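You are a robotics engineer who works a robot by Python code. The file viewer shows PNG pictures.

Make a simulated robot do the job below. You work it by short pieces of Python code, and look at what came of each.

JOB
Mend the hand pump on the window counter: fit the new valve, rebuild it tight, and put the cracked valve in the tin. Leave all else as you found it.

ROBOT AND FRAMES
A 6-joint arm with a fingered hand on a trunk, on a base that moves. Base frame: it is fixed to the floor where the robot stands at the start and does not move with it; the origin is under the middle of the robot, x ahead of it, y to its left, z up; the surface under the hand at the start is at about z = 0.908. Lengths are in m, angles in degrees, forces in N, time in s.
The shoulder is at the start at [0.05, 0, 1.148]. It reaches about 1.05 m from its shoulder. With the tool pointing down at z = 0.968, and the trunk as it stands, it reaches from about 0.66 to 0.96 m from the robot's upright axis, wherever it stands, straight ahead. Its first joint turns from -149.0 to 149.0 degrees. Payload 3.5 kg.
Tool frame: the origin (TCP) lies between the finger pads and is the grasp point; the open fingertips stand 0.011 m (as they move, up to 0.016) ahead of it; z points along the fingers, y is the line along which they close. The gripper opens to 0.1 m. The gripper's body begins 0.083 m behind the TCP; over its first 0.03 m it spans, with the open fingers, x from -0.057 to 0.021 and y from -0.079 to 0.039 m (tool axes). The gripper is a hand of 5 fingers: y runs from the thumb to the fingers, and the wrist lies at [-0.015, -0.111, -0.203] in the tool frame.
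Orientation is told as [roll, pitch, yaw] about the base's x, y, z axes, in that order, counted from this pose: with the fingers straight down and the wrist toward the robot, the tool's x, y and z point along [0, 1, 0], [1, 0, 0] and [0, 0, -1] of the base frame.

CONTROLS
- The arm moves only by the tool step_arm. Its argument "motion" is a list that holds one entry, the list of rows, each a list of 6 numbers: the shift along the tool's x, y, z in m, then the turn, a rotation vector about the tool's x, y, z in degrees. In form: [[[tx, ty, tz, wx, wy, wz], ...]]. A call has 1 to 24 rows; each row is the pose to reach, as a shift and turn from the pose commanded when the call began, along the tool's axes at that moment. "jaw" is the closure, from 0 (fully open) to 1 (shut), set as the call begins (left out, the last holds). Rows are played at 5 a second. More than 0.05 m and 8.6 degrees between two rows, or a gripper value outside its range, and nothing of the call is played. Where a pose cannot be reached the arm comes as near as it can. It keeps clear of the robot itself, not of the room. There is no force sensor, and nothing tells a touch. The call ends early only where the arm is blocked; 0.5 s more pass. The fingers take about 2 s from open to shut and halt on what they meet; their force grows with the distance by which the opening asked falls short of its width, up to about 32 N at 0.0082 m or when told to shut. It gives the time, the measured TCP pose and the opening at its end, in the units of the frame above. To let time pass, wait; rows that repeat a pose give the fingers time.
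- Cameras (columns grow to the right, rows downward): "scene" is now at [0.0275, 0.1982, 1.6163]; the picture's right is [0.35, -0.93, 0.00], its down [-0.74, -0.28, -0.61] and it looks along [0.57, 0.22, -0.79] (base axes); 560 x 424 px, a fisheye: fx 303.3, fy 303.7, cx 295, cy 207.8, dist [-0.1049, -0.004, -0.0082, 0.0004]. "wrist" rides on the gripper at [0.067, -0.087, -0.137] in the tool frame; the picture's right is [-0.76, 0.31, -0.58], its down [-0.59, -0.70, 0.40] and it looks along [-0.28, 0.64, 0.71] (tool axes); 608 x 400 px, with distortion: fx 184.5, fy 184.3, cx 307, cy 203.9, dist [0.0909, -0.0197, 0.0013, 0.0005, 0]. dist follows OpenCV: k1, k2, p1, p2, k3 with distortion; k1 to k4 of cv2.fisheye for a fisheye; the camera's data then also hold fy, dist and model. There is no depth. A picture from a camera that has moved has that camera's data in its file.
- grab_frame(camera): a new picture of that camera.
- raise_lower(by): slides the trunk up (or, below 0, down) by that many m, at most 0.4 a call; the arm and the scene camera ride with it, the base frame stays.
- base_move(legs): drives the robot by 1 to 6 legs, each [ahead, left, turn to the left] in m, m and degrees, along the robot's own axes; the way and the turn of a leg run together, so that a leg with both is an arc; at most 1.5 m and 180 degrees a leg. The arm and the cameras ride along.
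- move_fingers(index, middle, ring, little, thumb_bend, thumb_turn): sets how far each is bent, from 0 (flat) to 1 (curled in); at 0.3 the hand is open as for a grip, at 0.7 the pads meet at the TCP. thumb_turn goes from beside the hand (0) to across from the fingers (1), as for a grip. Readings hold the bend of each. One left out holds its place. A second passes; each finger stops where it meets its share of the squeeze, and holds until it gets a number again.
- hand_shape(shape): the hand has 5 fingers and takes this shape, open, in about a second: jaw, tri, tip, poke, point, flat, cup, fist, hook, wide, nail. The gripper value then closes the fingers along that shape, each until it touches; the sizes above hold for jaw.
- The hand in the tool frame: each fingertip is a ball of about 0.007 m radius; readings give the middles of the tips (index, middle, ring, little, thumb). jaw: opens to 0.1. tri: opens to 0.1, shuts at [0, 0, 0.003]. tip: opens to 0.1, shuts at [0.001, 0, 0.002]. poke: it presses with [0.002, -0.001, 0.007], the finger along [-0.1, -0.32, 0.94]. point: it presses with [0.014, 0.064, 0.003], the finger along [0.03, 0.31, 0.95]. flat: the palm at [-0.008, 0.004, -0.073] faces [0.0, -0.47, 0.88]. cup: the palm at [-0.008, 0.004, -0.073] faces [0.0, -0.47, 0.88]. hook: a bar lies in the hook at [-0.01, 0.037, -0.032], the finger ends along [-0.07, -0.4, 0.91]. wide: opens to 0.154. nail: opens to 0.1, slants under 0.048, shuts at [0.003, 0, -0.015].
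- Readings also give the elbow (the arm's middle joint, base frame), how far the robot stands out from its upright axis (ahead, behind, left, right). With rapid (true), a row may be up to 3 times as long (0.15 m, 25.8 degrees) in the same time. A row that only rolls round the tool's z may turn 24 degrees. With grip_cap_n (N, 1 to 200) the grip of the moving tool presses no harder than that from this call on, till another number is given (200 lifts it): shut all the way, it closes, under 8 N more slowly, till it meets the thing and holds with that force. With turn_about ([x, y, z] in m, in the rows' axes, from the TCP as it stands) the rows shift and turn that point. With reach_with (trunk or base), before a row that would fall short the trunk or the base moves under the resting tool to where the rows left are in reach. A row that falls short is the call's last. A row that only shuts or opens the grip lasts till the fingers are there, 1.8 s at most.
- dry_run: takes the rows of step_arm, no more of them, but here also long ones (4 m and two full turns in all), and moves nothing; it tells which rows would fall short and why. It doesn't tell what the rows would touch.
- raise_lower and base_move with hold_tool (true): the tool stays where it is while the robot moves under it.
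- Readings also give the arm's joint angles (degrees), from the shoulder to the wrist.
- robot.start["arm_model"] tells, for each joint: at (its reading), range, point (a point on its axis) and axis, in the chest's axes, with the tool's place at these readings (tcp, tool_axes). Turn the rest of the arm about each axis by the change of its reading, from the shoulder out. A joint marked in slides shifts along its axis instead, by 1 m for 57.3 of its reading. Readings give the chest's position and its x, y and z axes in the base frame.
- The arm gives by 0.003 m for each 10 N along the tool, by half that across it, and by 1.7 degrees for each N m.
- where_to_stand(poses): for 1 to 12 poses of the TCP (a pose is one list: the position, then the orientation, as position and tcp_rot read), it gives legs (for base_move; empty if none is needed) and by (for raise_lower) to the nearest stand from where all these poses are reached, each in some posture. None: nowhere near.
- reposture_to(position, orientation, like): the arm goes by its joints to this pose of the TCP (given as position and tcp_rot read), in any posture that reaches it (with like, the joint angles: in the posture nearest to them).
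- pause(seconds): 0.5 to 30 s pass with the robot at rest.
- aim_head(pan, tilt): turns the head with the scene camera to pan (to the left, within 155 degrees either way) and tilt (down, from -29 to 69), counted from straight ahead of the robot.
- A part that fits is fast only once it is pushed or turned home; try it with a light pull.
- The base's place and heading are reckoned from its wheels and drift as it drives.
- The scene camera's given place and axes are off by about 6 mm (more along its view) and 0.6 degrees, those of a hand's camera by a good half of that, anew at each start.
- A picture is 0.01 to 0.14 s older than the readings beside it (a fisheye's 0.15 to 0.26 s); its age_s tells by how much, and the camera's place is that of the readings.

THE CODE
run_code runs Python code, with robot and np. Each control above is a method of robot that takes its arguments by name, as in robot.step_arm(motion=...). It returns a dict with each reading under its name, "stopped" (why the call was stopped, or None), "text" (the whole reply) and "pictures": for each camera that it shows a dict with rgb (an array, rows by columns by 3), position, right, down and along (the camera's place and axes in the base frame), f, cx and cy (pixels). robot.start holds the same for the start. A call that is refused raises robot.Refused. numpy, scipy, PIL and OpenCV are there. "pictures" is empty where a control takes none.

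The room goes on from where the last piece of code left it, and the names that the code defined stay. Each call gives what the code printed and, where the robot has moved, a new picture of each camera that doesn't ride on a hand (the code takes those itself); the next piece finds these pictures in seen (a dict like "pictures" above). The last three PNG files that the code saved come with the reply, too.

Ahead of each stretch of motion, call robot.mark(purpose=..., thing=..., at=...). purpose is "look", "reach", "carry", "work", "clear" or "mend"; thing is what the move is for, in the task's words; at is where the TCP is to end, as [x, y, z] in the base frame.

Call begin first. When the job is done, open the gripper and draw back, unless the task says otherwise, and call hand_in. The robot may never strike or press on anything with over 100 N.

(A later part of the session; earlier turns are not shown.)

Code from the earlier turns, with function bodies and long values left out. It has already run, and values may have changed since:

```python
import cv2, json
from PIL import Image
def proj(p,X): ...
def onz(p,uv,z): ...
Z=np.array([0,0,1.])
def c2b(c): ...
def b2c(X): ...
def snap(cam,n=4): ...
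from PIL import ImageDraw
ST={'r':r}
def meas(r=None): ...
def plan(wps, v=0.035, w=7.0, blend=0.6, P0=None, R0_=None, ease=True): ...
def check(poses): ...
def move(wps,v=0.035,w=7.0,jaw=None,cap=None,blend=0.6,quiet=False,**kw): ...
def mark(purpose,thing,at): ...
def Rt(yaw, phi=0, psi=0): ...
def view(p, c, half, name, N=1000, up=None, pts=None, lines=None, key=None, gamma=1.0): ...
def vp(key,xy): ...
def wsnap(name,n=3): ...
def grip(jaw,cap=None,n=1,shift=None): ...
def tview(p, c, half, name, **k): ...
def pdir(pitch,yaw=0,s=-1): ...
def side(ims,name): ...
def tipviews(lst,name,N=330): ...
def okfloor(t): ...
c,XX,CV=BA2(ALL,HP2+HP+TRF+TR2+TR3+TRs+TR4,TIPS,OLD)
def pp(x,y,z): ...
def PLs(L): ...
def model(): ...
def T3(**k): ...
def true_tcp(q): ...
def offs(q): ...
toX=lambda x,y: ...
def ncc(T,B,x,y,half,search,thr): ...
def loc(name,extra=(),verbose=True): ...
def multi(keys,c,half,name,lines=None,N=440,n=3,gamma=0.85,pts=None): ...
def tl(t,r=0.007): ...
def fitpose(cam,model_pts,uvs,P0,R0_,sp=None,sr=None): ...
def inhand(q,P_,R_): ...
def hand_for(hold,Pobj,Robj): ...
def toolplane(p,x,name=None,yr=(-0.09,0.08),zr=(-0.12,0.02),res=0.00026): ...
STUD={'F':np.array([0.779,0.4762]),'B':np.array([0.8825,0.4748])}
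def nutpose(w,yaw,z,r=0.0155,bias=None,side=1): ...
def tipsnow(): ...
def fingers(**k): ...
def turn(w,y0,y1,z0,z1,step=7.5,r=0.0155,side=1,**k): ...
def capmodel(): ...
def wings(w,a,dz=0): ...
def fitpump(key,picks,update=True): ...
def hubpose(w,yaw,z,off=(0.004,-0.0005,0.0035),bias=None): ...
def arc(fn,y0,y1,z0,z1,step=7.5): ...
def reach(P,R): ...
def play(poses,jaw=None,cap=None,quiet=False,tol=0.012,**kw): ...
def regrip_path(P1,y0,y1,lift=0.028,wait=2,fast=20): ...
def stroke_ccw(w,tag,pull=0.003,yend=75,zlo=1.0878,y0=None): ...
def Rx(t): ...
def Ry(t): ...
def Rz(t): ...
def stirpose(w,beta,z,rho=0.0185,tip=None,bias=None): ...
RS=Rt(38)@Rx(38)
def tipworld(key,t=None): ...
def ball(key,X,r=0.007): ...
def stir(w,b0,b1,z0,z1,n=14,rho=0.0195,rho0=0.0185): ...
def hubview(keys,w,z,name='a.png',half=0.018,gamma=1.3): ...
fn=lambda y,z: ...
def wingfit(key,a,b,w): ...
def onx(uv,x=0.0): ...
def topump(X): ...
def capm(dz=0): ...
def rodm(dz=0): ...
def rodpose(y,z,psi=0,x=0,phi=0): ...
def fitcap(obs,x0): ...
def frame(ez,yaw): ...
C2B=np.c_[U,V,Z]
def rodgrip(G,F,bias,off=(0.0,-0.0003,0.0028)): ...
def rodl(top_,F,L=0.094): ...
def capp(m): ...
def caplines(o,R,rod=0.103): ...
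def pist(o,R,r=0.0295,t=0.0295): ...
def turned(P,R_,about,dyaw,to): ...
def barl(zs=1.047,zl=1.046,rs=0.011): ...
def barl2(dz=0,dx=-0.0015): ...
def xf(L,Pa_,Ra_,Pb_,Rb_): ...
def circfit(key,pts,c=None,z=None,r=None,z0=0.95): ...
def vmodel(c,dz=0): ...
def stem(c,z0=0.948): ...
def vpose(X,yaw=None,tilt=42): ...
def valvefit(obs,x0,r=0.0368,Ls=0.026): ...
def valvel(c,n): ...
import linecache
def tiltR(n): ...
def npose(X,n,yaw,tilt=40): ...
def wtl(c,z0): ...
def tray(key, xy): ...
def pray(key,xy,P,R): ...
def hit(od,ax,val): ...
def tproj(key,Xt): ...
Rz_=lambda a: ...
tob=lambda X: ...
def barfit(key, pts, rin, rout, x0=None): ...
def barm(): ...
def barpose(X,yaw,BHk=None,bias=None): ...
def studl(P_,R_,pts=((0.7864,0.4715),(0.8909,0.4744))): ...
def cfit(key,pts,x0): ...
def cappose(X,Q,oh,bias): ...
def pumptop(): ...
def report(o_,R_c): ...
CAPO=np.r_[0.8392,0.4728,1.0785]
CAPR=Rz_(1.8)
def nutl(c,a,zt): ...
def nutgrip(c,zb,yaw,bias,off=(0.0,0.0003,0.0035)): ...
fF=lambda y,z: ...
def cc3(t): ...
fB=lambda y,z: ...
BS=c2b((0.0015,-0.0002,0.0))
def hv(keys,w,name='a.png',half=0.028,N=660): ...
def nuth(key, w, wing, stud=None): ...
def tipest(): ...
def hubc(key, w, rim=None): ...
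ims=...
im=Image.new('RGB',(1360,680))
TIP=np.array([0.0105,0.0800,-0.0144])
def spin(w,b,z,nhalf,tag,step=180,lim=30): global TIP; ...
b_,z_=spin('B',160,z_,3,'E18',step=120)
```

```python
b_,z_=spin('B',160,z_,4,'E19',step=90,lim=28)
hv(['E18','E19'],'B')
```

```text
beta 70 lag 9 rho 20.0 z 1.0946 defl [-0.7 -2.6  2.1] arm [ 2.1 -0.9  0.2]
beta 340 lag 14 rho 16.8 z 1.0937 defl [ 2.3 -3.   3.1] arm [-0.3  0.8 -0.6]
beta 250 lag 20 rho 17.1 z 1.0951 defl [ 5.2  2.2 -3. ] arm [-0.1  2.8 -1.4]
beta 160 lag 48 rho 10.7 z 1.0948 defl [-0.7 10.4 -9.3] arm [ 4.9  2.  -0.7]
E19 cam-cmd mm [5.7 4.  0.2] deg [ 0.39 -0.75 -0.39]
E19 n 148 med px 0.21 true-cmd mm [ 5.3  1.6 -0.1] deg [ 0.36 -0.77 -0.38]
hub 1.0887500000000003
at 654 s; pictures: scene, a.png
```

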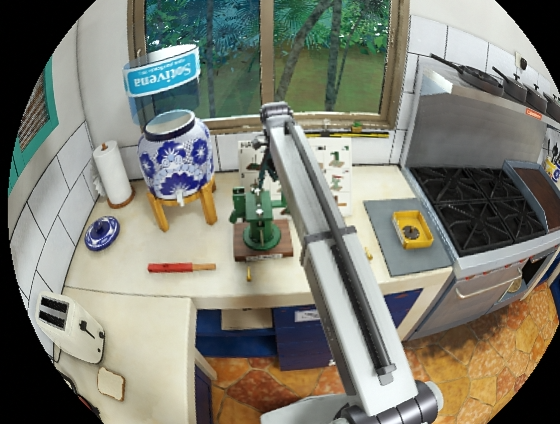

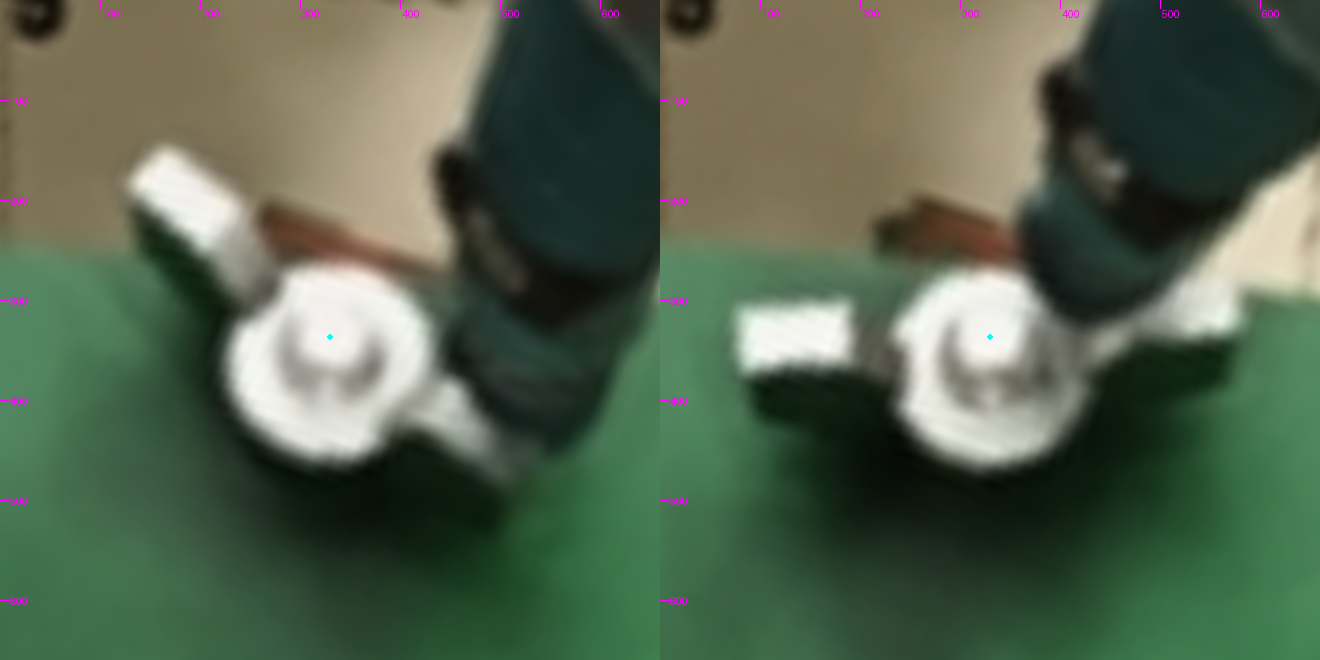

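```python
t=tipest();print(t,ST['r']['bend'])
Pa=ST['P'].copy()
Ph,_=stirpose('F',190,1.122,0.0185,tip=np.array([0.0105,0.083,-0.0168]),bias=BS)
mark('reach','front wing nut, to spin it with one finger',Ph)
Pm=Pa+c2b((0.009,0.001,0.002))
ps=plan([(Pm,RS,0.006),(Pm+c2b((0,-0.004,0.04)),RS,0.018),(Ph+c2b((0.02,-0.004,0.02)),RS,0.03),(Ph,RS,0.015)],blend=0.6);print(check(ps))
r=play(ps);print(r['fingertips'][0],r['bend'])
snap('wrist',1);wsnap('E20');q=loc('E20');t=tipest();print(t,tipworld('E20',t))
a=view(q,np.r_[STUD['F'],1.10],0.04,None,N=680,key='E20',lines=[ball('E20',tipworld('E20',t))]+nutl(STUD['F'],102,1.0965))
b=view(q,np.r_[STUD['B'],1.095],0.04,None,N=680,key='E20b',lines=nutl(STUD['B'],5,1.090));side([a,b],'a.png')
```

```text
[ 0.0128  0.0896 -0.0232] [0.02, 1.0, 0.93, 0.96, 0.44, 1.0]
rows 10; pan -11..-10 lift 102..107 slide 11.0..17.0 r4 -1..-0 pitch -108..-103 r6 -29..-27
t 656.7 tcp(c) [0.7351 0.3992 1.16  ] err mm [-0.7  0.3  0.1] rot err [-0.1 -0.2 -0.1] gap 0.1036 stop None q [-11.7, 105.8, 0.0, 11.0, -0.5, -106.6, -27.2] chestz 1.2053
[0.0184, 0.0766, -0.0127] [0.13, 1.0, 0.93, 0.96, 0.43, 1.0]
E20 cam-cmd mm [1.  0.9 0.3] deg [ 0.1  -0.18  0.1 ]
E20 n 176 med px 0.18 true-cmd mm [ 0.9 -0.1  0.6] deg [ 0.06 -0.18  0.01]
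[ 0.0181  0.0769 -0.0124] [0.7794 0.4551 1.1232]
at 657 s; pictures: scene, a.png
```

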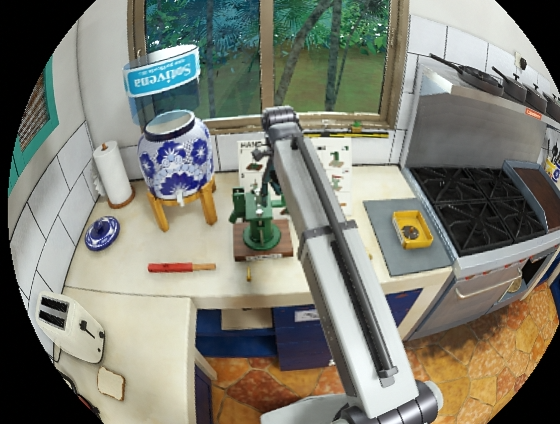

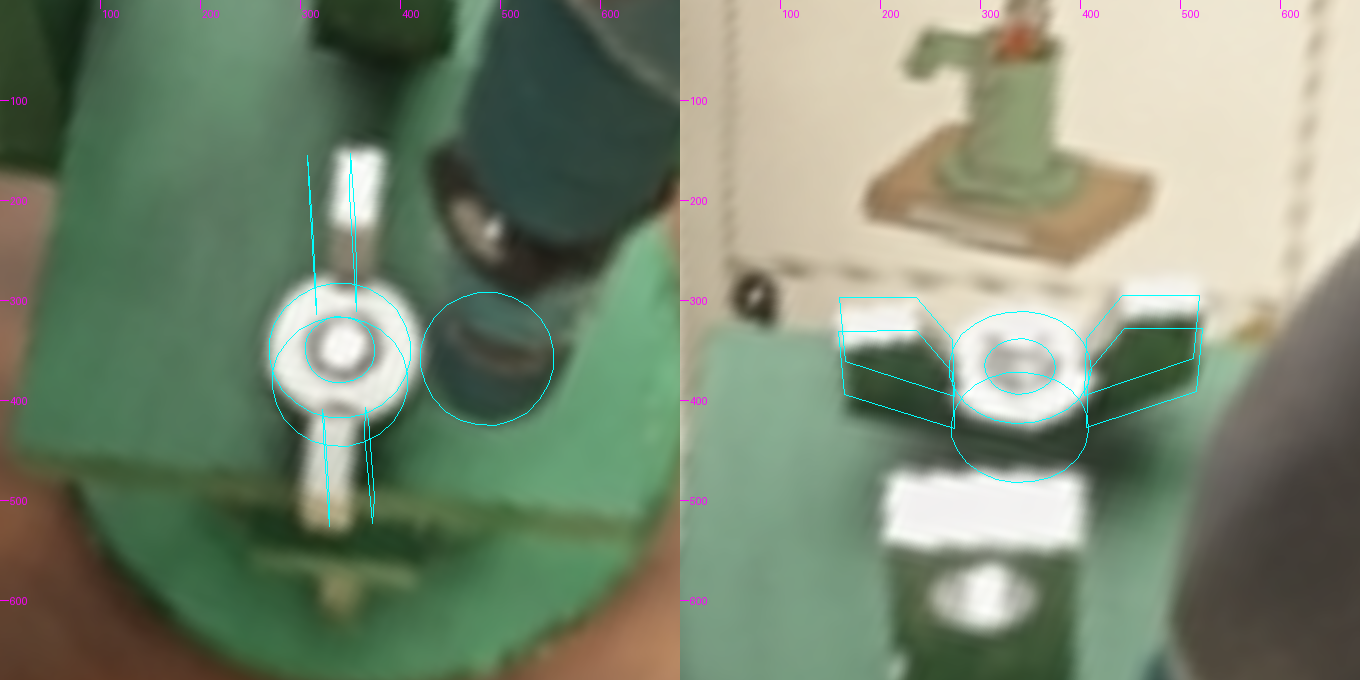

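```python
STUD['F']=b2c(onz(*vp('E20',(342,347)),1.0965))[:2];print(STUD['F'])
TIP=np.array([0.0172,0.0775,-0.0128]);BS=c2b((0.0013,-0.0003,0.0003))
P1,_=stirpose('F',180,1.1012,0.0186,bias=BS)
ps=plan([(P1,RS)],v=0.011)
mark('work','spin the front wing nut down with one finger',P1)
r=play(ps+stir('F',180,-200,1.1012,1.1003,n=14,rho=0.0188,rho0=0.0186),quiet=True)
def state(w,b,tag):
    t=tipest();snap('wrist',1);wsnap(tag,2);loc(tag,verbose=False);X=tipworld(tag,t);d=X[:2]-STUD[w];bt=np.degrees(np.arctan2(-d[0],d[1]));lag=(bt-b+180)%360-180
    print(tag,'tip',t,'defl',np.round((t-TIP)*1000,1),'lag %.0f rho %.1f z %.4f'%(lag,np.linalg.norm(d)*1000,X[2]),'hub %.4f'%hubc(tag,w));return t,lag,np.linalg.norm(d)
t,lag,rho=state('F',160,'E21')
hv(['E20','E21'],'F')
```

```text
[0.7877 0.4717]
E21 cam-cmd mm [3.  1.5 0.5] deg [ 0.14 -0.41 -0.3 ]
E21 tip [ 0.0158  0.0809 -0.0154] defl [-1.4  3.4 -2.6] lag 17 rho 14.9 z 1.1013 hub 1.0933
at 661 s; pictures: scene, a.png
```

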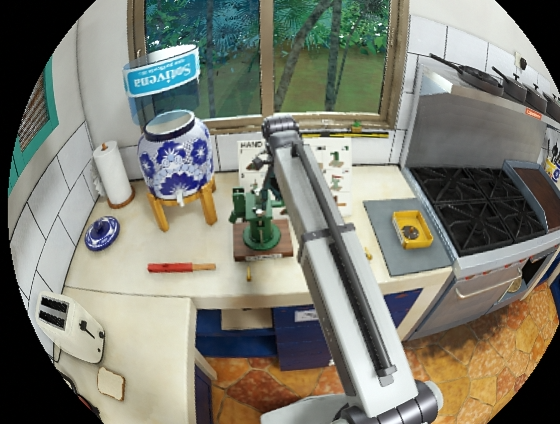

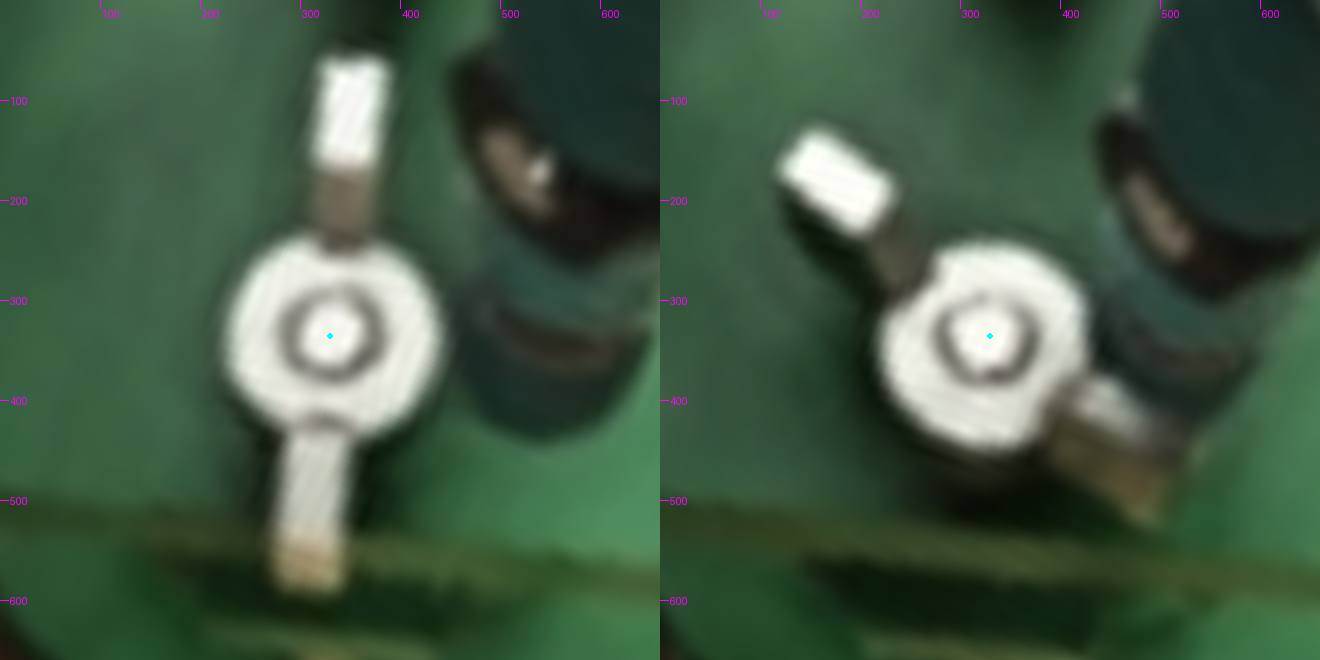

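```python
z_=1.1003
for k in ('E22','E23'):
    TIP=TIP*0.6+(t-np.array([0,0.003,-0.0024]))*0.4
    r=play(stir('F',160,160-720,z_,z_-0.002,n=11.5,rho=0.0190,rho0=0.0186),quiet=True);z_-=0.002
    t,lag,rho=state('F',160,k)
    if lag>30 or rho>0.022 or lag<0: break
hv([k for k in ('E22','E23') if k in CV],'F')
```

```text
E22 cam-cmd mm [ 3.1 -0.2 -0.1] deg [ 0.14 -0.52 -0.38]
E22 tip [ 0.0159  0.0807 -0.0152] defl [-0.7  3.1 -2.4] lag 17 rho 15.0 z 1.0989 hub 1.0915
E23 cam-cmd mm [5.2 2.5 0.7] deg [ 0.31 -0.71 -0.38]
E23 tip [ 0.0159  0.0853 -0.0188] defl [-0.4  7.6 -6. ] lag 51 rho 11.8 z 1.0972 hub 1.0885
at 671 s; pictures: scene, a.png
```

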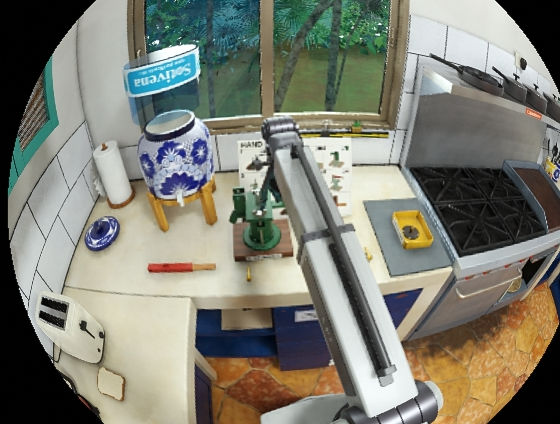

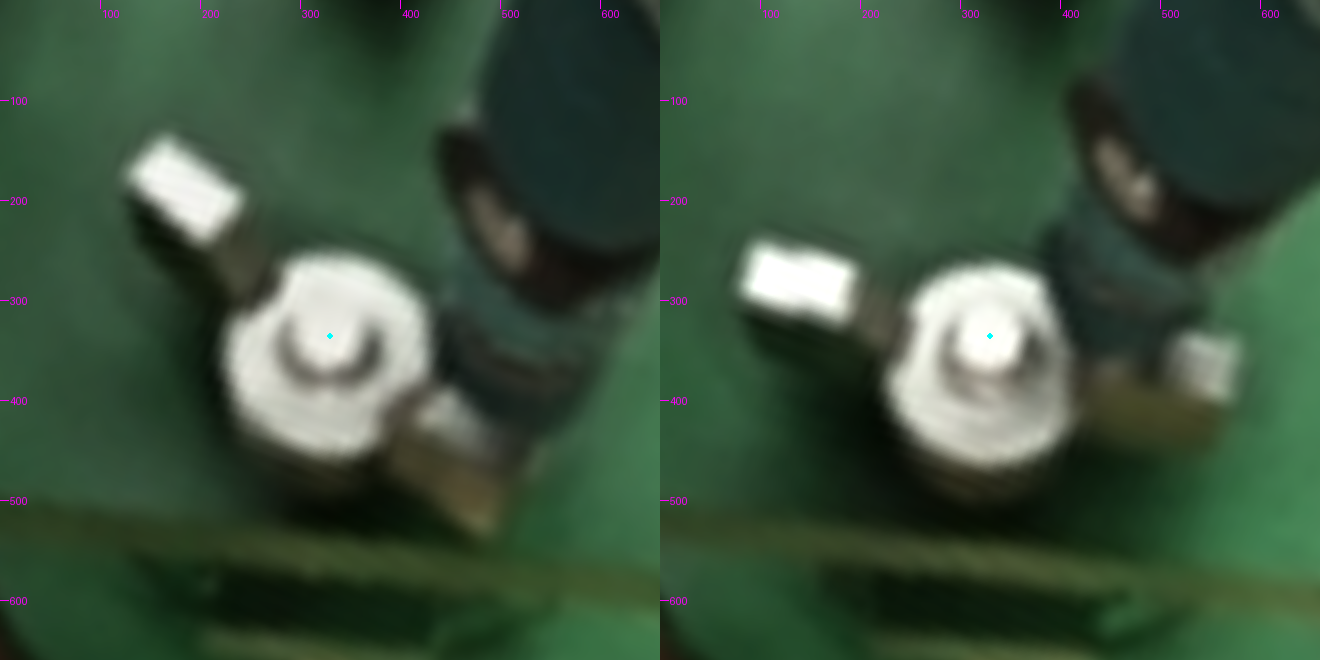

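```python
Pa=ST['P'].copy()
YF=-5-42
BN=c2b((0.001,-0.0002,0.0008));OFFT=(-0.004,-0.0005,0.0035)
Pg,Rg=hubpose('F',YF,1.0925,OFFT)
mark('reach','front wing nut, to tighten it',Pg)
Pm=Pa+c2b((0.006,0.0,0.002))
ps=plan([(Pm,RS,0.006),(Pm+c2b((0,-0.002,0.03)),RS,0.016),(Pg+Z*0.075+c2b((-0.02,-0.02,0)),Rt(5)@Rx(14),0.03)],w=8,blend=0.6);print(check(ps))
play(ps[:4],quiet=True);wsnap('E24',2);loc('E24');play(ps[4:],quiet=True)
r=robot.hand_shape(shape='tri');ST['r']=r
ps=plan([(Pg+Z*0.05,Rt(YF+6),0.02),(Pg+Z*0.026,Rg,0.012)],w=8,blend=0.6);print(check(ps));r=play(ps,jaw=0.67,cap=200);print(r['fingertips'],r['bend'])
snap('wrist',1);wsnap('E25');q=loc('E25');T_=tipsnow()
a=view(CV['E24'],np.r_[STUD['F'],1.095],0.03,None,N=600,key='E24',lines=nutl(STUD['F'],-5,1.090))
b=view(q,np.r_[STUD['F'],1.10],0.045,None,N=760,key='E25',lines=[ball('E25',tipworld('E25',t)) for t in T_[[0,1,4]]]+nutl(STUD['F'],-5,1.090));side([a,b],'a.png')
print(robot.start['arm_model'])
```

```text
rows 10; pan -15..-11 lift 104..108 slide 8.1..11.3 r4 -4..0 pitch -106..-85 r6 -28..9
E24 cam-cmd mm [0.9 2.  0.2] deg [ 0.34 -0.06 -0.07]
E24 n 170 med px 0.15 true-cmd mm [0.8 0.8 0.3] deg [ 0.29 -0.07 -0.11]
rows 10; pan -25..-15 lift 101..107 slide 7.6..8.6 r4 -35..-5 pitch -88..-82 r6 12..69
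t 677.6 tcp(c) [0.7905 0.4741 1.1215] err mm [ 0.5 -0.2  0.3] rot err [-0.  -0.3  0.3] gap 0.0312 stop None q [-25.3, 100.8, 0.0, 8.6, -34.8, -87.5, 68.7] chestz 1.2059
[[0.0091, 0.0233, 0.0035], [-0.0089, 0.0237, 0.004], [-0.0235, -0.0173, -0.0407], [-0.0327, -0.0166, -0.0493], [0.0003, -0.0246, 0.0033]] [0.57, 0.57, 0.94, 0.96, 0.58, 1.0]
E25 cam-cmd mm [ 1.6 -0.5  1.5] deg [ 0.05 -0.42  0.28]
E25 n 314 med px 0.14 true-cmd mm [ 1.  -0.7  1.2] deg [-0.17 -0.33  0.24]
{'at': [18.8, 102.92, 0.0, 8.93, 12.08, -67.86, -19.82], 'range': [[-147.0, 147.0], [38.0, 138.0], [0.0, 0.0], [0.0, 19.0], [-164.0, 164.0], [-115.0, 115.0], [-172.0, 172.0]], 'point': [[0.0505, -0.0002, -0.1297], [0.0506, -0.0003, 0.0003], [0.3828, -0.1134, 0.0806], [0.5452, -0.1686, 0.1198], [0.5452, -0.1686, 0.1198], [0.6375, -0.2, 0.1421], [0.6766, -0.2, 0.0902]], 'axis': [[-0.0005, 0.0002, -1.0], [-0.3222, -0.9467, -0.0001], [0.0, 0.0, 0.0], [0.9228, -0.3141, 0.223], [0.9228, -0.3141, 0.223], [-0.2709, -0.9407, -0.204], [0.6014, 0.0001, -0.7989]], 'slides': [False, False, False, True, False, False, False], 'tcp': [0.7486, -0.185, -0.0609], 'tool_axes': [[0.0001, 1.0, 0.0001], [1.0, -0.0001, -0.0005], [-0.0005, 0.0001, -1.0]]}
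at 678 s; pictures: scene, a.png
```

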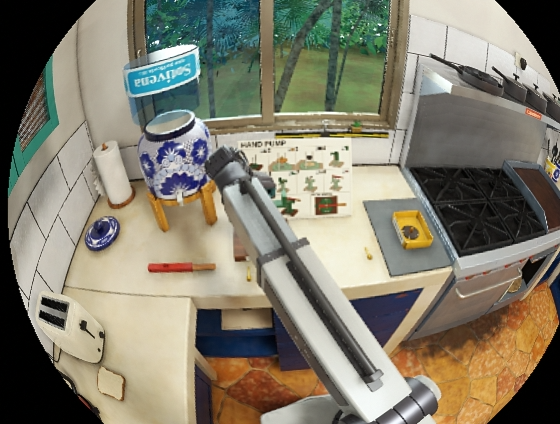

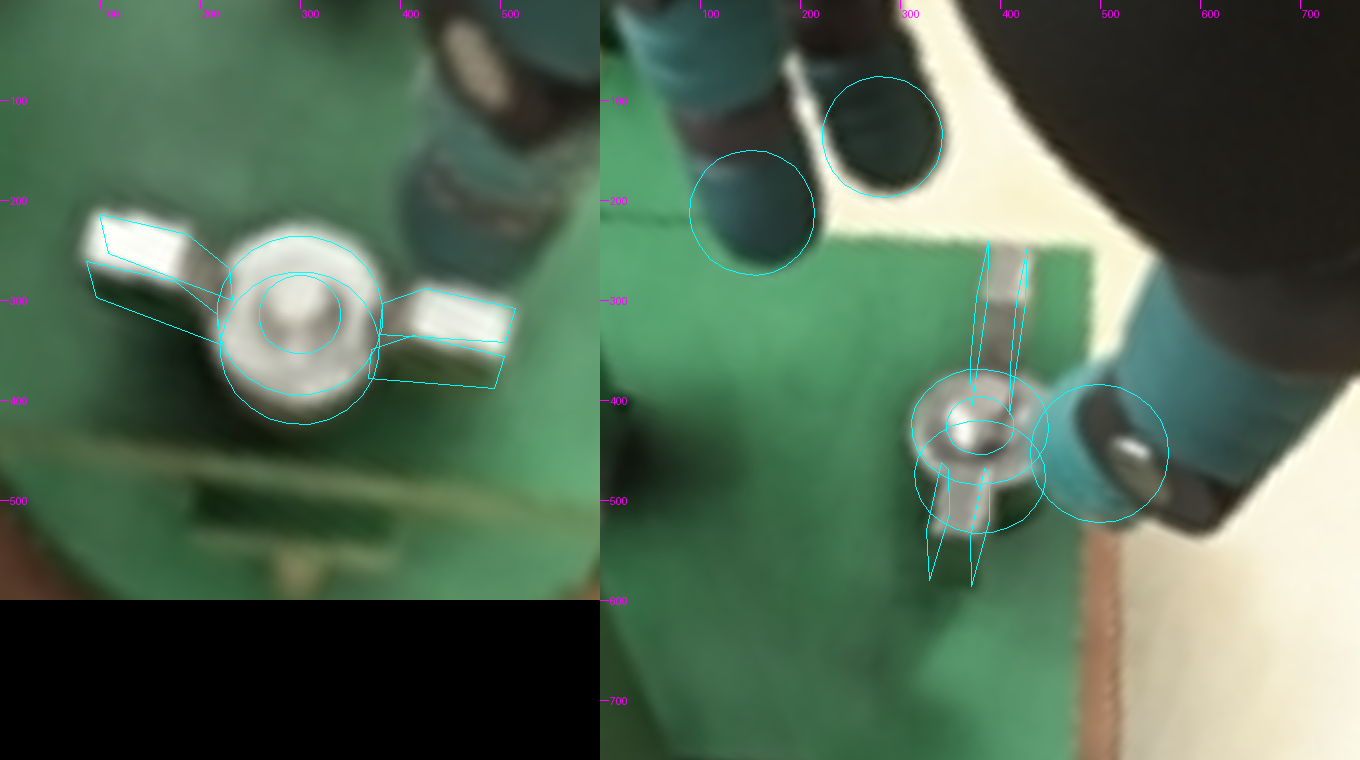

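```python
BN=c2b((0.001,-0.0005,0.001))
fT=lambda y,z: hubpose('F',y,z,OFFT)
Pg,Rg=fT(YF,1.0925)
move([(Pg,Rg)],v=0.01,quiet=True)
mark('work','tighten the front wing nut',fT(YF-25,1.0925)[0])
grip(1.0,200)
wsnap('E26',2);loc('E26')
r=play(arc(fT,YF,YF-20,1.0925,1.0925,step=3.5));print(r['fingertips'])
wsnap('E27',2);loc('E27')
ims=[view(CV[k],np.r_[STUD['F'],1.093],0.04,None,N=680,key=k,lines=nutl(STUD['F'],-5.5,1.0903)+caplines(CAPO,CAPR,0)[:2]) for k in ('E26','E27')];side(ims,'a.png')
```

```text
t 680.1 tcp(c) [0.7892 0.4744 1.0952] err mm [-0.8 -0.2  0.2] rot err [-0.1 -0.2  0.4] gap 0.0121 stop None q [-25.3, 98.4, 0.0, 8.4, -34.9, -85.6, 70.0] chestz 1.2059
tips [[0.009, 0.0074, 0.0017], [-0.0077, 0.0169, 0.0043], [-0.0235, -0.0173, -0.0407], [-0.0327, -0.0166, -0.0493], [0.0001, -0.0178, 0.003]] bend [0.7, 0.63, 0.94, 0.96, 0.64, 1.0]
E26 cam-cmd mm [ 1.6 -0.9 -0.1] deg [-0.04 -0.32  0.42]
E26 n 249 med px 0.12 true-cmd mm [ 0.7 -0.3  0.3] deg [-0.18 -0.26  0.35]
t 682.2 tcp(c) [0.7915 0.4745 1.0956] err mm [1.  1.2 0.6] rot err [-0.1 -0.   0.3] gap 0.0039 stop None q [-26.1, 98.0, 0.0, 10.6, -37.3, -97.7, 86.9] chestz 1.2052
[[0.007, 0.0011, -0.0006], [-0.0098, 0.0109, 0.0031], [-0.0229, -0.0205, -0.0526], [-0.0312, -0.0181, -0.061], [-0.0009, -0.0105, 0.0011]]
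E27 cam-cmd mm [1.2 0.6 0.8] deg [-0.16  0.    0.31]
E27 n 269 med px 0.14 true-cmd mm [1.4 0.7 1.6] deg [-0.17  0.04  0.29]
at 682 s; pictures: scene, a.png
```

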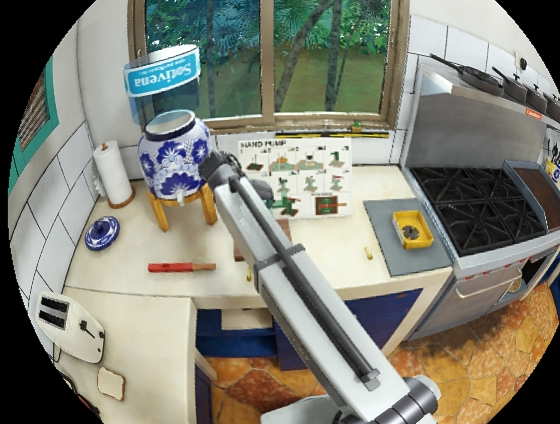

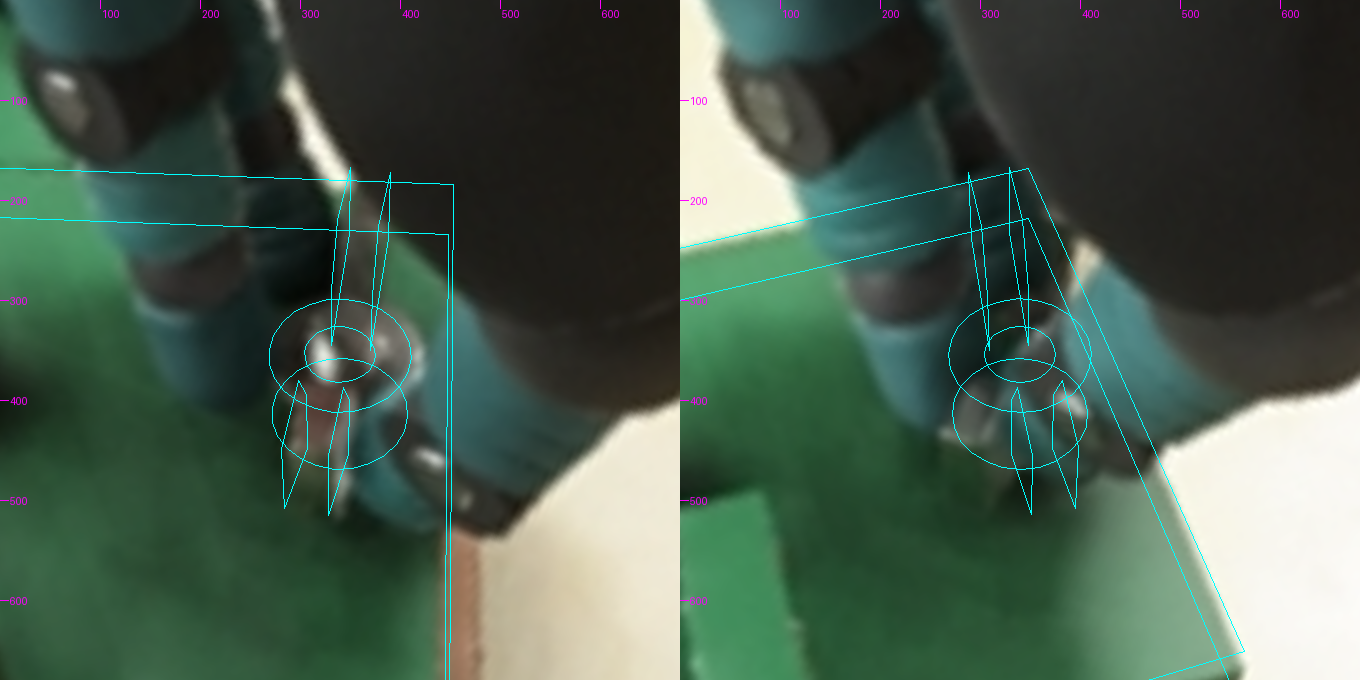

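```python
Pa,Ra=ST['P'].copy(),ST['R'].copy()
r=play([(Pa,Ra)]*3,jaw=0.64,quiet=True);print(r['fingertips'])
snap('wrist',1);wsnap('E28',4);q=loc('E28');T_=tipsnow()
a=view(q,np.r_[STUD['F'],1.093],0.04,None,N=680,key='E28',lines=nutl(STUD['F'],-40,1.0903)+caplines(CAPO,CAPR,0)[:2]);b=view(q,np.r_[STUD['F'],1.093],0.04,None,N=680,key='E28');side([a,b],'a.png')
```

```text
[[0.0087, 0.0243, 0.0037], [-0.0089, 0.025, 0.0039], [-0.0229, -0.0167, -0.0415], [-0.0325, -0.0158, -0.0491], [0.0004, -0.0265, 0.0033]]
E28 cam-cmd mm [ 0.1 -1.3  1.1] deg [-0.19  0.12  0.1 ]
E28 n 262 med px 0.15 true-cmd mm [ 0.2 -1.1  1.4] deg [-0.28  0.11  0.14]
at 684 s; pictures: scene, a.png
```

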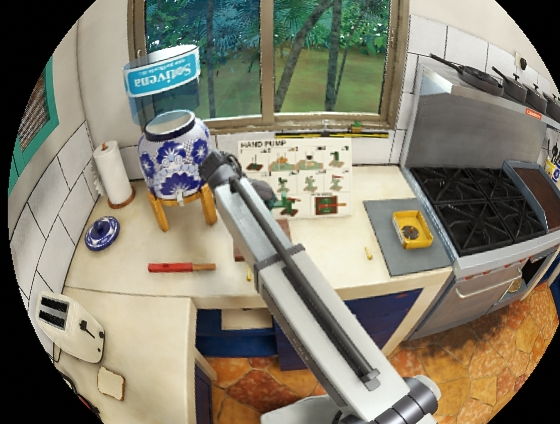

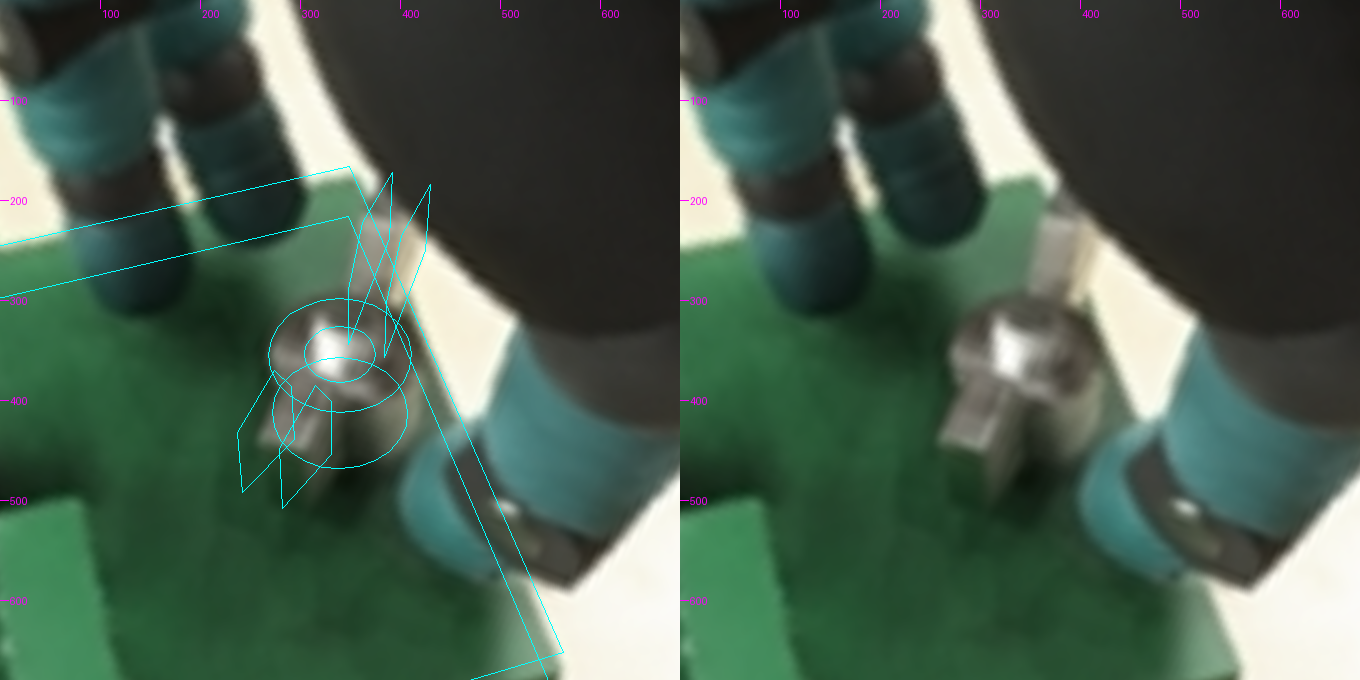

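```python
wingfit('E28',(384,208),(292,420),'F')
BN=c2b((0.0004,-0.0009,0.0012))
Pg,Rg=fT(-78,1.0897)
move([(Pg,Rg)],v=0.003,w=4,quiet=True)
grip(1.0,200)
wsnap('E29',2);loc('E29')
r=play(arc(fT,-78,-93,1.0897,1.0897,step=3));print(r['fingertips'])
wsnap('E30',2);loc('E30')
ims=[view(CV[k],np.r_[STUD['F'],1.093],0.04,None,N=680,key=k,lines=nutl(STUD['F'],-33,1.0903)+caplines(CAPO,CAPR,0)[:2]) for k in ('E29','E30')];side(ims,'a.png')
```

```text
E28 err 0.0001 wing top z 1.0990 angle 145.7 r 0.0164
t 686.8 tcp(c) [0.7916 0.4724 1.0921] err mm [ 0.3 -0.6  0.1] rot err [-0.  -0.3  0.1] gap 0.0174 stop None q [-26.1, 97.5, 0.0, 11.8, -37.2, -103.8, 96.2] chestz 1.2056
tips [[0.0085, 0.0108, 0.0033], [-0.0091, 0.0156, 0.0044], [-0.0229, -0.0167, -0.0415], [-0.0325, -0.0158, -0.0491], [0.0, -0.0176, 0.0026]] bend [0.67, 0.63, 0.94, 0.96, 0.64, 1.0]
E29 cam-cmd mm [ 0.8 -0.9  0.8] deg [-0.17 -0.29  0.14]
E29 n 258 med px 0.17 true-cmd mm [ 0.4 -1.   1.6] deg [-0.25 -0.22  0.1 ]
t 688.6 tcp(c) [0.791  0.4732 1.0915] err mm [-0.2  1.3 -0.5] rot err [ 0.2 -0.2  0.1] gap 0.0001 stop None q [-25.5, 97.2, 0.0, 13.4, -34.9, -112.0, 108.6] chestz 1.2057
[[0.0091, 0.0011, 0.0002], [-0.0098, 0.0138, 0.0041], [-0.0232, -0.0212, -0.0537], [-0.0322, -0.0179, -0.0616], [0.0001, -0.0099, 0.0018]]
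E30 cam-cmd mm [0.  1.6 0.5] deg [-0.   -0.15  0.14]
E30 n 214 med px 0.17 true-cmd mm [0.4 1.3 1.4] deg [-0.01 -0.13  0.18]
at 689 s; pictures: scene, a.png
```

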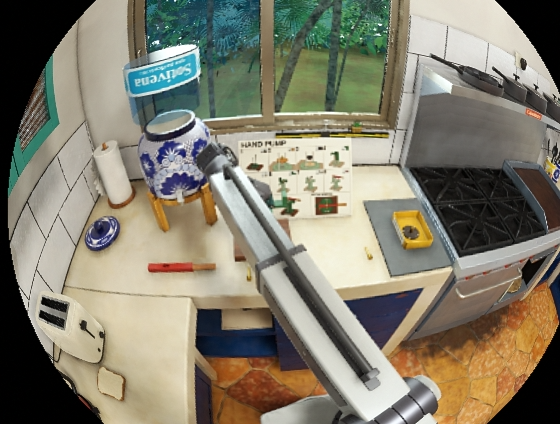

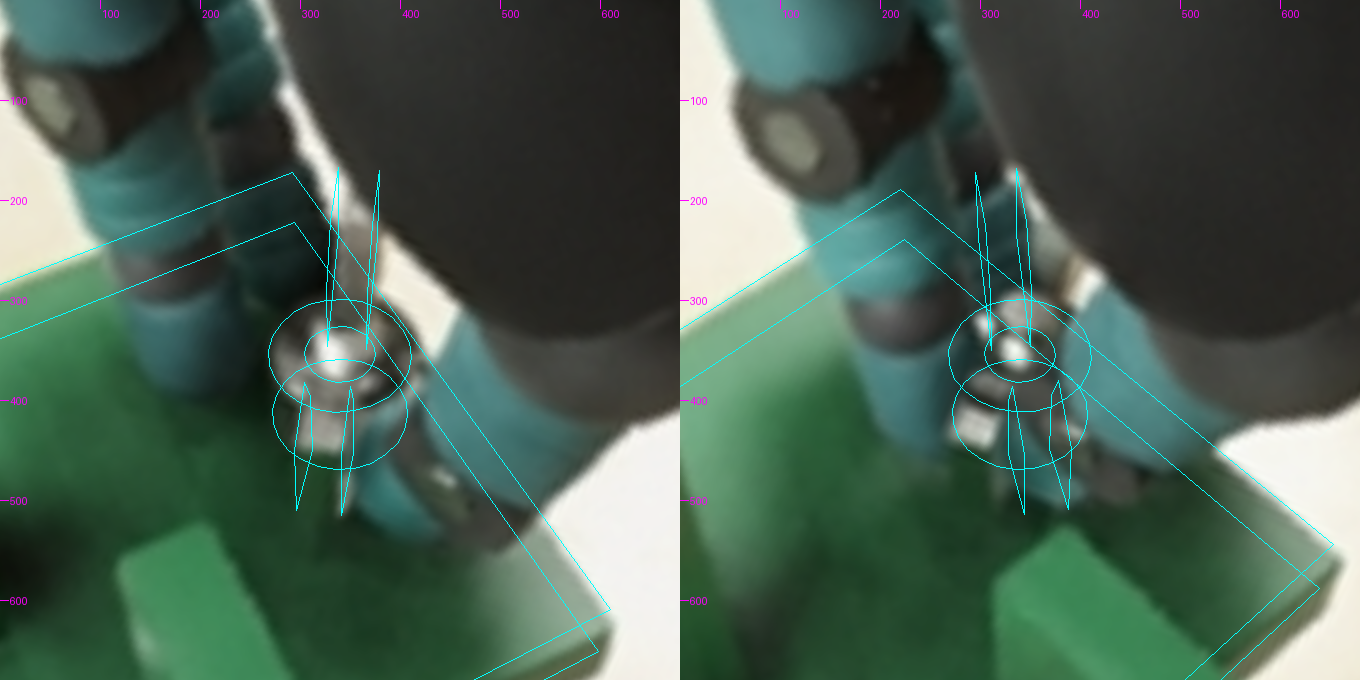

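```python
print([k for k in CV if k[0] in 'NS'])
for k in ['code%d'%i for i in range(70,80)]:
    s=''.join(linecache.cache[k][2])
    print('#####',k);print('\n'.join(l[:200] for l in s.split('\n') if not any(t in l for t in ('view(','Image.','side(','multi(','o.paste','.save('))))
ks_=[('S13','B'),('S8','B'),('S3','B'),('E20','B'),('E24','B'),('E25','B')]
ims=[view(CV[k],np.r_[STUD[w],1.092],0.028,None,N=440,key=k+'x',gamma=1.1,lines=nutl(STUD[w],3 if k[0]=='S' else 10,1.0903)[-3:]) for k,w in ks_]
im=Image.new('RGB',(1320,880))
for i,x_ in enumerate(ims): im.paste(x_,(440*(i%3),440*(i//3)))
im.save('a.png')
```

```text
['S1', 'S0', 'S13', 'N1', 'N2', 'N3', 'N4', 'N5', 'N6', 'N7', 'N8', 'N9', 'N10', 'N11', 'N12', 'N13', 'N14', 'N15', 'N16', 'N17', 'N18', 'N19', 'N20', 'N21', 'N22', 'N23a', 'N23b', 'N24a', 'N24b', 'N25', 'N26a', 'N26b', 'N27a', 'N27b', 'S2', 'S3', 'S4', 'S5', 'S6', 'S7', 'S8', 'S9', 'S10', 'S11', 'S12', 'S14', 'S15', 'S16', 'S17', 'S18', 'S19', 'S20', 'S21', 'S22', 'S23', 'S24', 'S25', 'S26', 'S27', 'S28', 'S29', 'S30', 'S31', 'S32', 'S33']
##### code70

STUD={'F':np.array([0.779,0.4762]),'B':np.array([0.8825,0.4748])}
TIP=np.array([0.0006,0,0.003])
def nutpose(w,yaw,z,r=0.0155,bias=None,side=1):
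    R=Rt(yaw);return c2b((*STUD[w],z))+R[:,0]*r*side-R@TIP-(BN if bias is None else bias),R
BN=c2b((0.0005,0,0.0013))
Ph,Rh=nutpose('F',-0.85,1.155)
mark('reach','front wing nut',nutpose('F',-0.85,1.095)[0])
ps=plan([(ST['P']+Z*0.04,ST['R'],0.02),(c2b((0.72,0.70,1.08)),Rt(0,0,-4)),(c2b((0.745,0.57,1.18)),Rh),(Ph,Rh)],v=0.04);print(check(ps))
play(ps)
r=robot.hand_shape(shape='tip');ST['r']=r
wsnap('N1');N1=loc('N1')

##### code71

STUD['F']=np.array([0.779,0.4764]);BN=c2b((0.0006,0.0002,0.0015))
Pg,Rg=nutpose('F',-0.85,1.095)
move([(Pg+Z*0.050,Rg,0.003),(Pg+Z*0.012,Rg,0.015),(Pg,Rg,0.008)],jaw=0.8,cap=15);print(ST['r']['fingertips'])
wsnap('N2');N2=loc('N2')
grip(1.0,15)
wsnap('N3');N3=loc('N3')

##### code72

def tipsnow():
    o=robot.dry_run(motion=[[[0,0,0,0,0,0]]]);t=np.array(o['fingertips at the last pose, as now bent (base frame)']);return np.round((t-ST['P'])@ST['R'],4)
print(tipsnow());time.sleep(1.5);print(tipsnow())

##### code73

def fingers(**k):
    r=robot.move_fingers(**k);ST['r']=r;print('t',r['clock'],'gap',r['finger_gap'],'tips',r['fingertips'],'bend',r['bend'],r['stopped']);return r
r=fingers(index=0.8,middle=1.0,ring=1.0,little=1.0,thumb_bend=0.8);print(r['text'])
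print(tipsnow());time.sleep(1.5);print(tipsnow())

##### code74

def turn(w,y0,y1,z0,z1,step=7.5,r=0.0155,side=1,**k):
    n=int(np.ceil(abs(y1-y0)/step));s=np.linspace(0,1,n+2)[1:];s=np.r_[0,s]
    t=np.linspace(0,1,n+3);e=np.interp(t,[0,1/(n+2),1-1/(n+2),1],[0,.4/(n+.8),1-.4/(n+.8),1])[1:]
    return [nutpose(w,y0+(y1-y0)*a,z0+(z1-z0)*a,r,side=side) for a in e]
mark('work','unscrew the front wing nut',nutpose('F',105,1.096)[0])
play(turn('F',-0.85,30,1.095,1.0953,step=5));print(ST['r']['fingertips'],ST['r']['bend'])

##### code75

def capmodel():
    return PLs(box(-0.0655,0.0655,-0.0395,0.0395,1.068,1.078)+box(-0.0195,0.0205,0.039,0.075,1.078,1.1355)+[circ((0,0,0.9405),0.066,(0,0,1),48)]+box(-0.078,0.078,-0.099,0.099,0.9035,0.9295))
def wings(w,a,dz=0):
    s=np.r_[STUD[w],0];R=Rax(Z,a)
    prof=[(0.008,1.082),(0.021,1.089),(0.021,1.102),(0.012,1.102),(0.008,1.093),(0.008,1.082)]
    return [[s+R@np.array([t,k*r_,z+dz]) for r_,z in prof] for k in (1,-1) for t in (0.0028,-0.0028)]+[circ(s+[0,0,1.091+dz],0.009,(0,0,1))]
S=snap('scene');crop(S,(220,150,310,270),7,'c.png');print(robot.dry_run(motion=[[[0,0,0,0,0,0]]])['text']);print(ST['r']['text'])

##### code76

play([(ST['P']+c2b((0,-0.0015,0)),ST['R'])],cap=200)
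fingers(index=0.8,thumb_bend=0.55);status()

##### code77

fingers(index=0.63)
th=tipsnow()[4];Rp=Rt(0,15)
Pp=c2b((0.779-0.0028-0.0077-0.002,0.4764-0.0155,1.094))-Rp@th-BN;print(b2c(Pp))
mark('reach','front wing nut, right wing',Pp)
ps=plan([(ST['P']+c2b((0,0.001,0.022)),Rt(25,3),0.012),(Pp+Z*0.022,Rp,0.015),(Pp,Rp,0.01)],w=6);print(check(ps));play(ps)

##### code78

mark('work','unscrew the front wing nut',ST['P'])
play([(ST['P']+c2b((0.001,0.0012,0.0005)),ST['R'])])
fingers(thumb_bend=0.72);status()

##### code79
at 689 s; pictures: a.png
```

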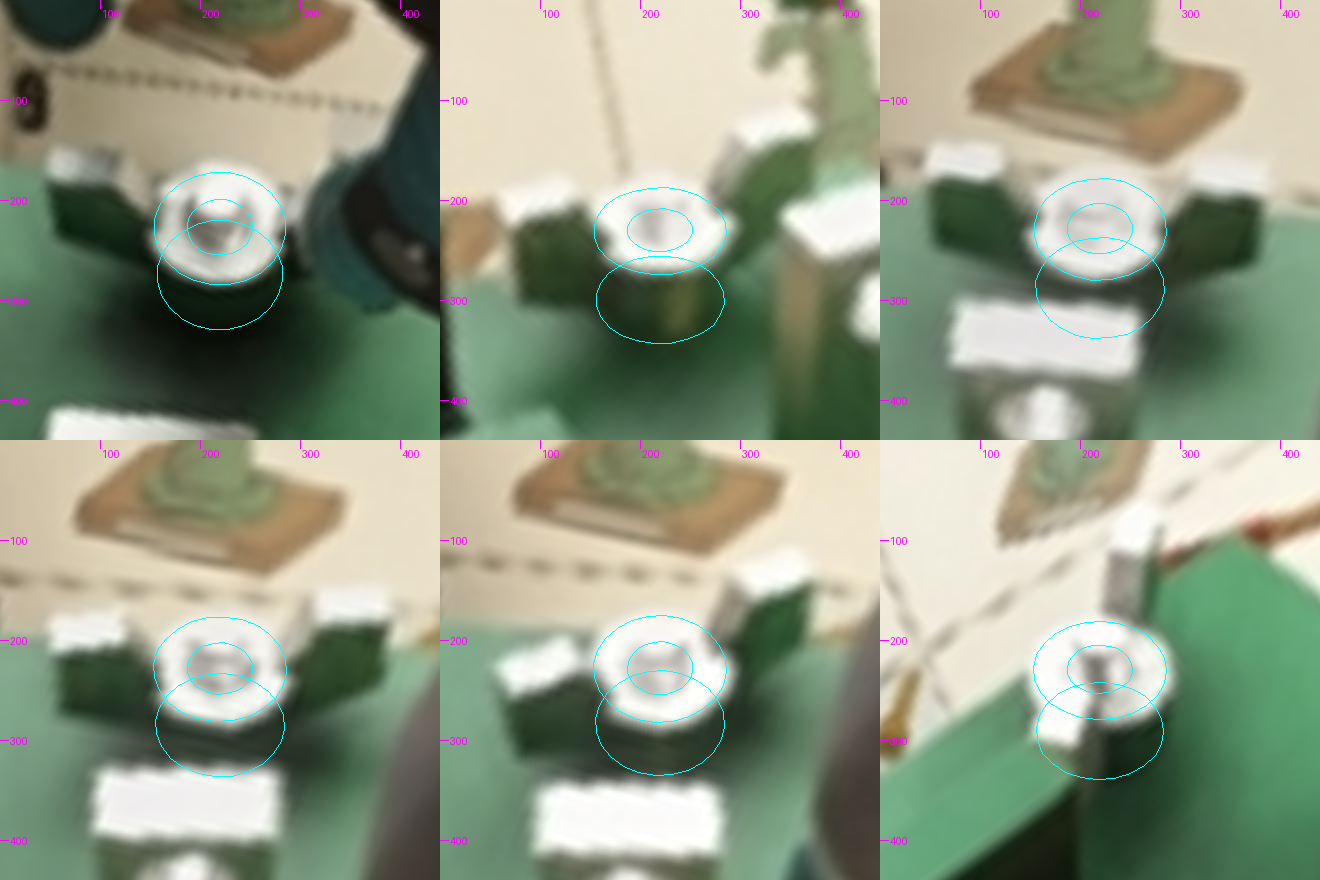

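```python
def toprect(k,w,z=1.0998,half=0.028,N=330):
    g=(np.arange(N)-N/2)/N*2*half;gx,gy=np.meshgrid(g,g)
    X_=np.stack([STUD[w][0]-gy,STUD[w][1]-gx,np.full_like(gx,z)],-1).reshape(-1,3)@C2B.T
    uv=proj(CV[k],X_).reshape(N,N,2).astype(np.float32);im=Image.fromarray(cv2.remap(CV[k]['rgb'],uv[...,0],uv[...,1],cv2.INTER_CUBIC));d=ImageDraw.Draw(im)
    d.line([(0,N/2),(N,N/2)],fill=(0,255,255));d.line([(N/2,0),(N/2,N)],fill=(0,255,255));d.text((5,5),k+' '+w,fill=(255,0,0));return im
def grid(ims,n,name='a.png'):
    N=ims[0].width;im=Image.new('RGB',(N*n,N*((len(ims)+n-1)//n)))
    for i,x_ in enumerate(ims): im.paste(x_,(N*(i%n),N*(i//n)))
    im.save(name)
grid([toprect(k,'B') for k in ('S3','E19','E20','E21','E22','E23','E24','E25','E26','E27','E28','E30')],4)
```

```text
at 689 s; pictures: a.png
```

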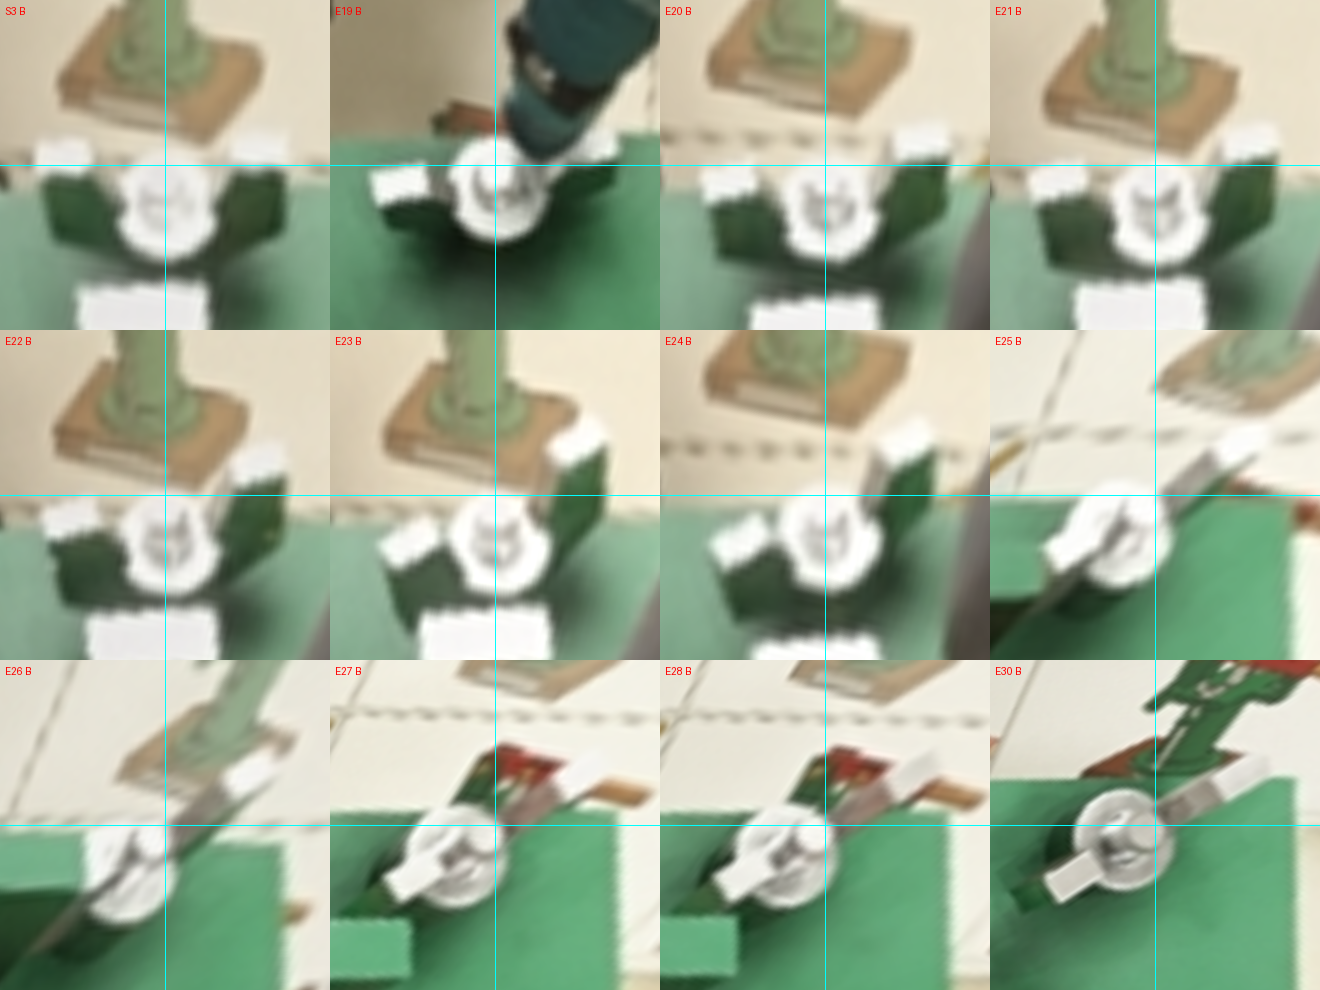

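```python
def wingscan(keys,w,a0,zs=np.arange(1.097,1.105,0.0002)):
    # the two bright wing tops: find height, centre and angle that fit all views
    G={k:cv2.GaussianBlur(CV[k]['rgb'].astype(np.float32).min(2),(0,0),0.6) for k in keys}
ks_=['S3','S5','S8','S13','N18','N20','N22','N23a']
grid([toprect(k,'B',z=1.101) for k in ks_]+[toprect(k,'B',z=1.101) for k in ('E23','E25','E28','E30')],4)
```

```text
at 689 s; pictures: a.png
```

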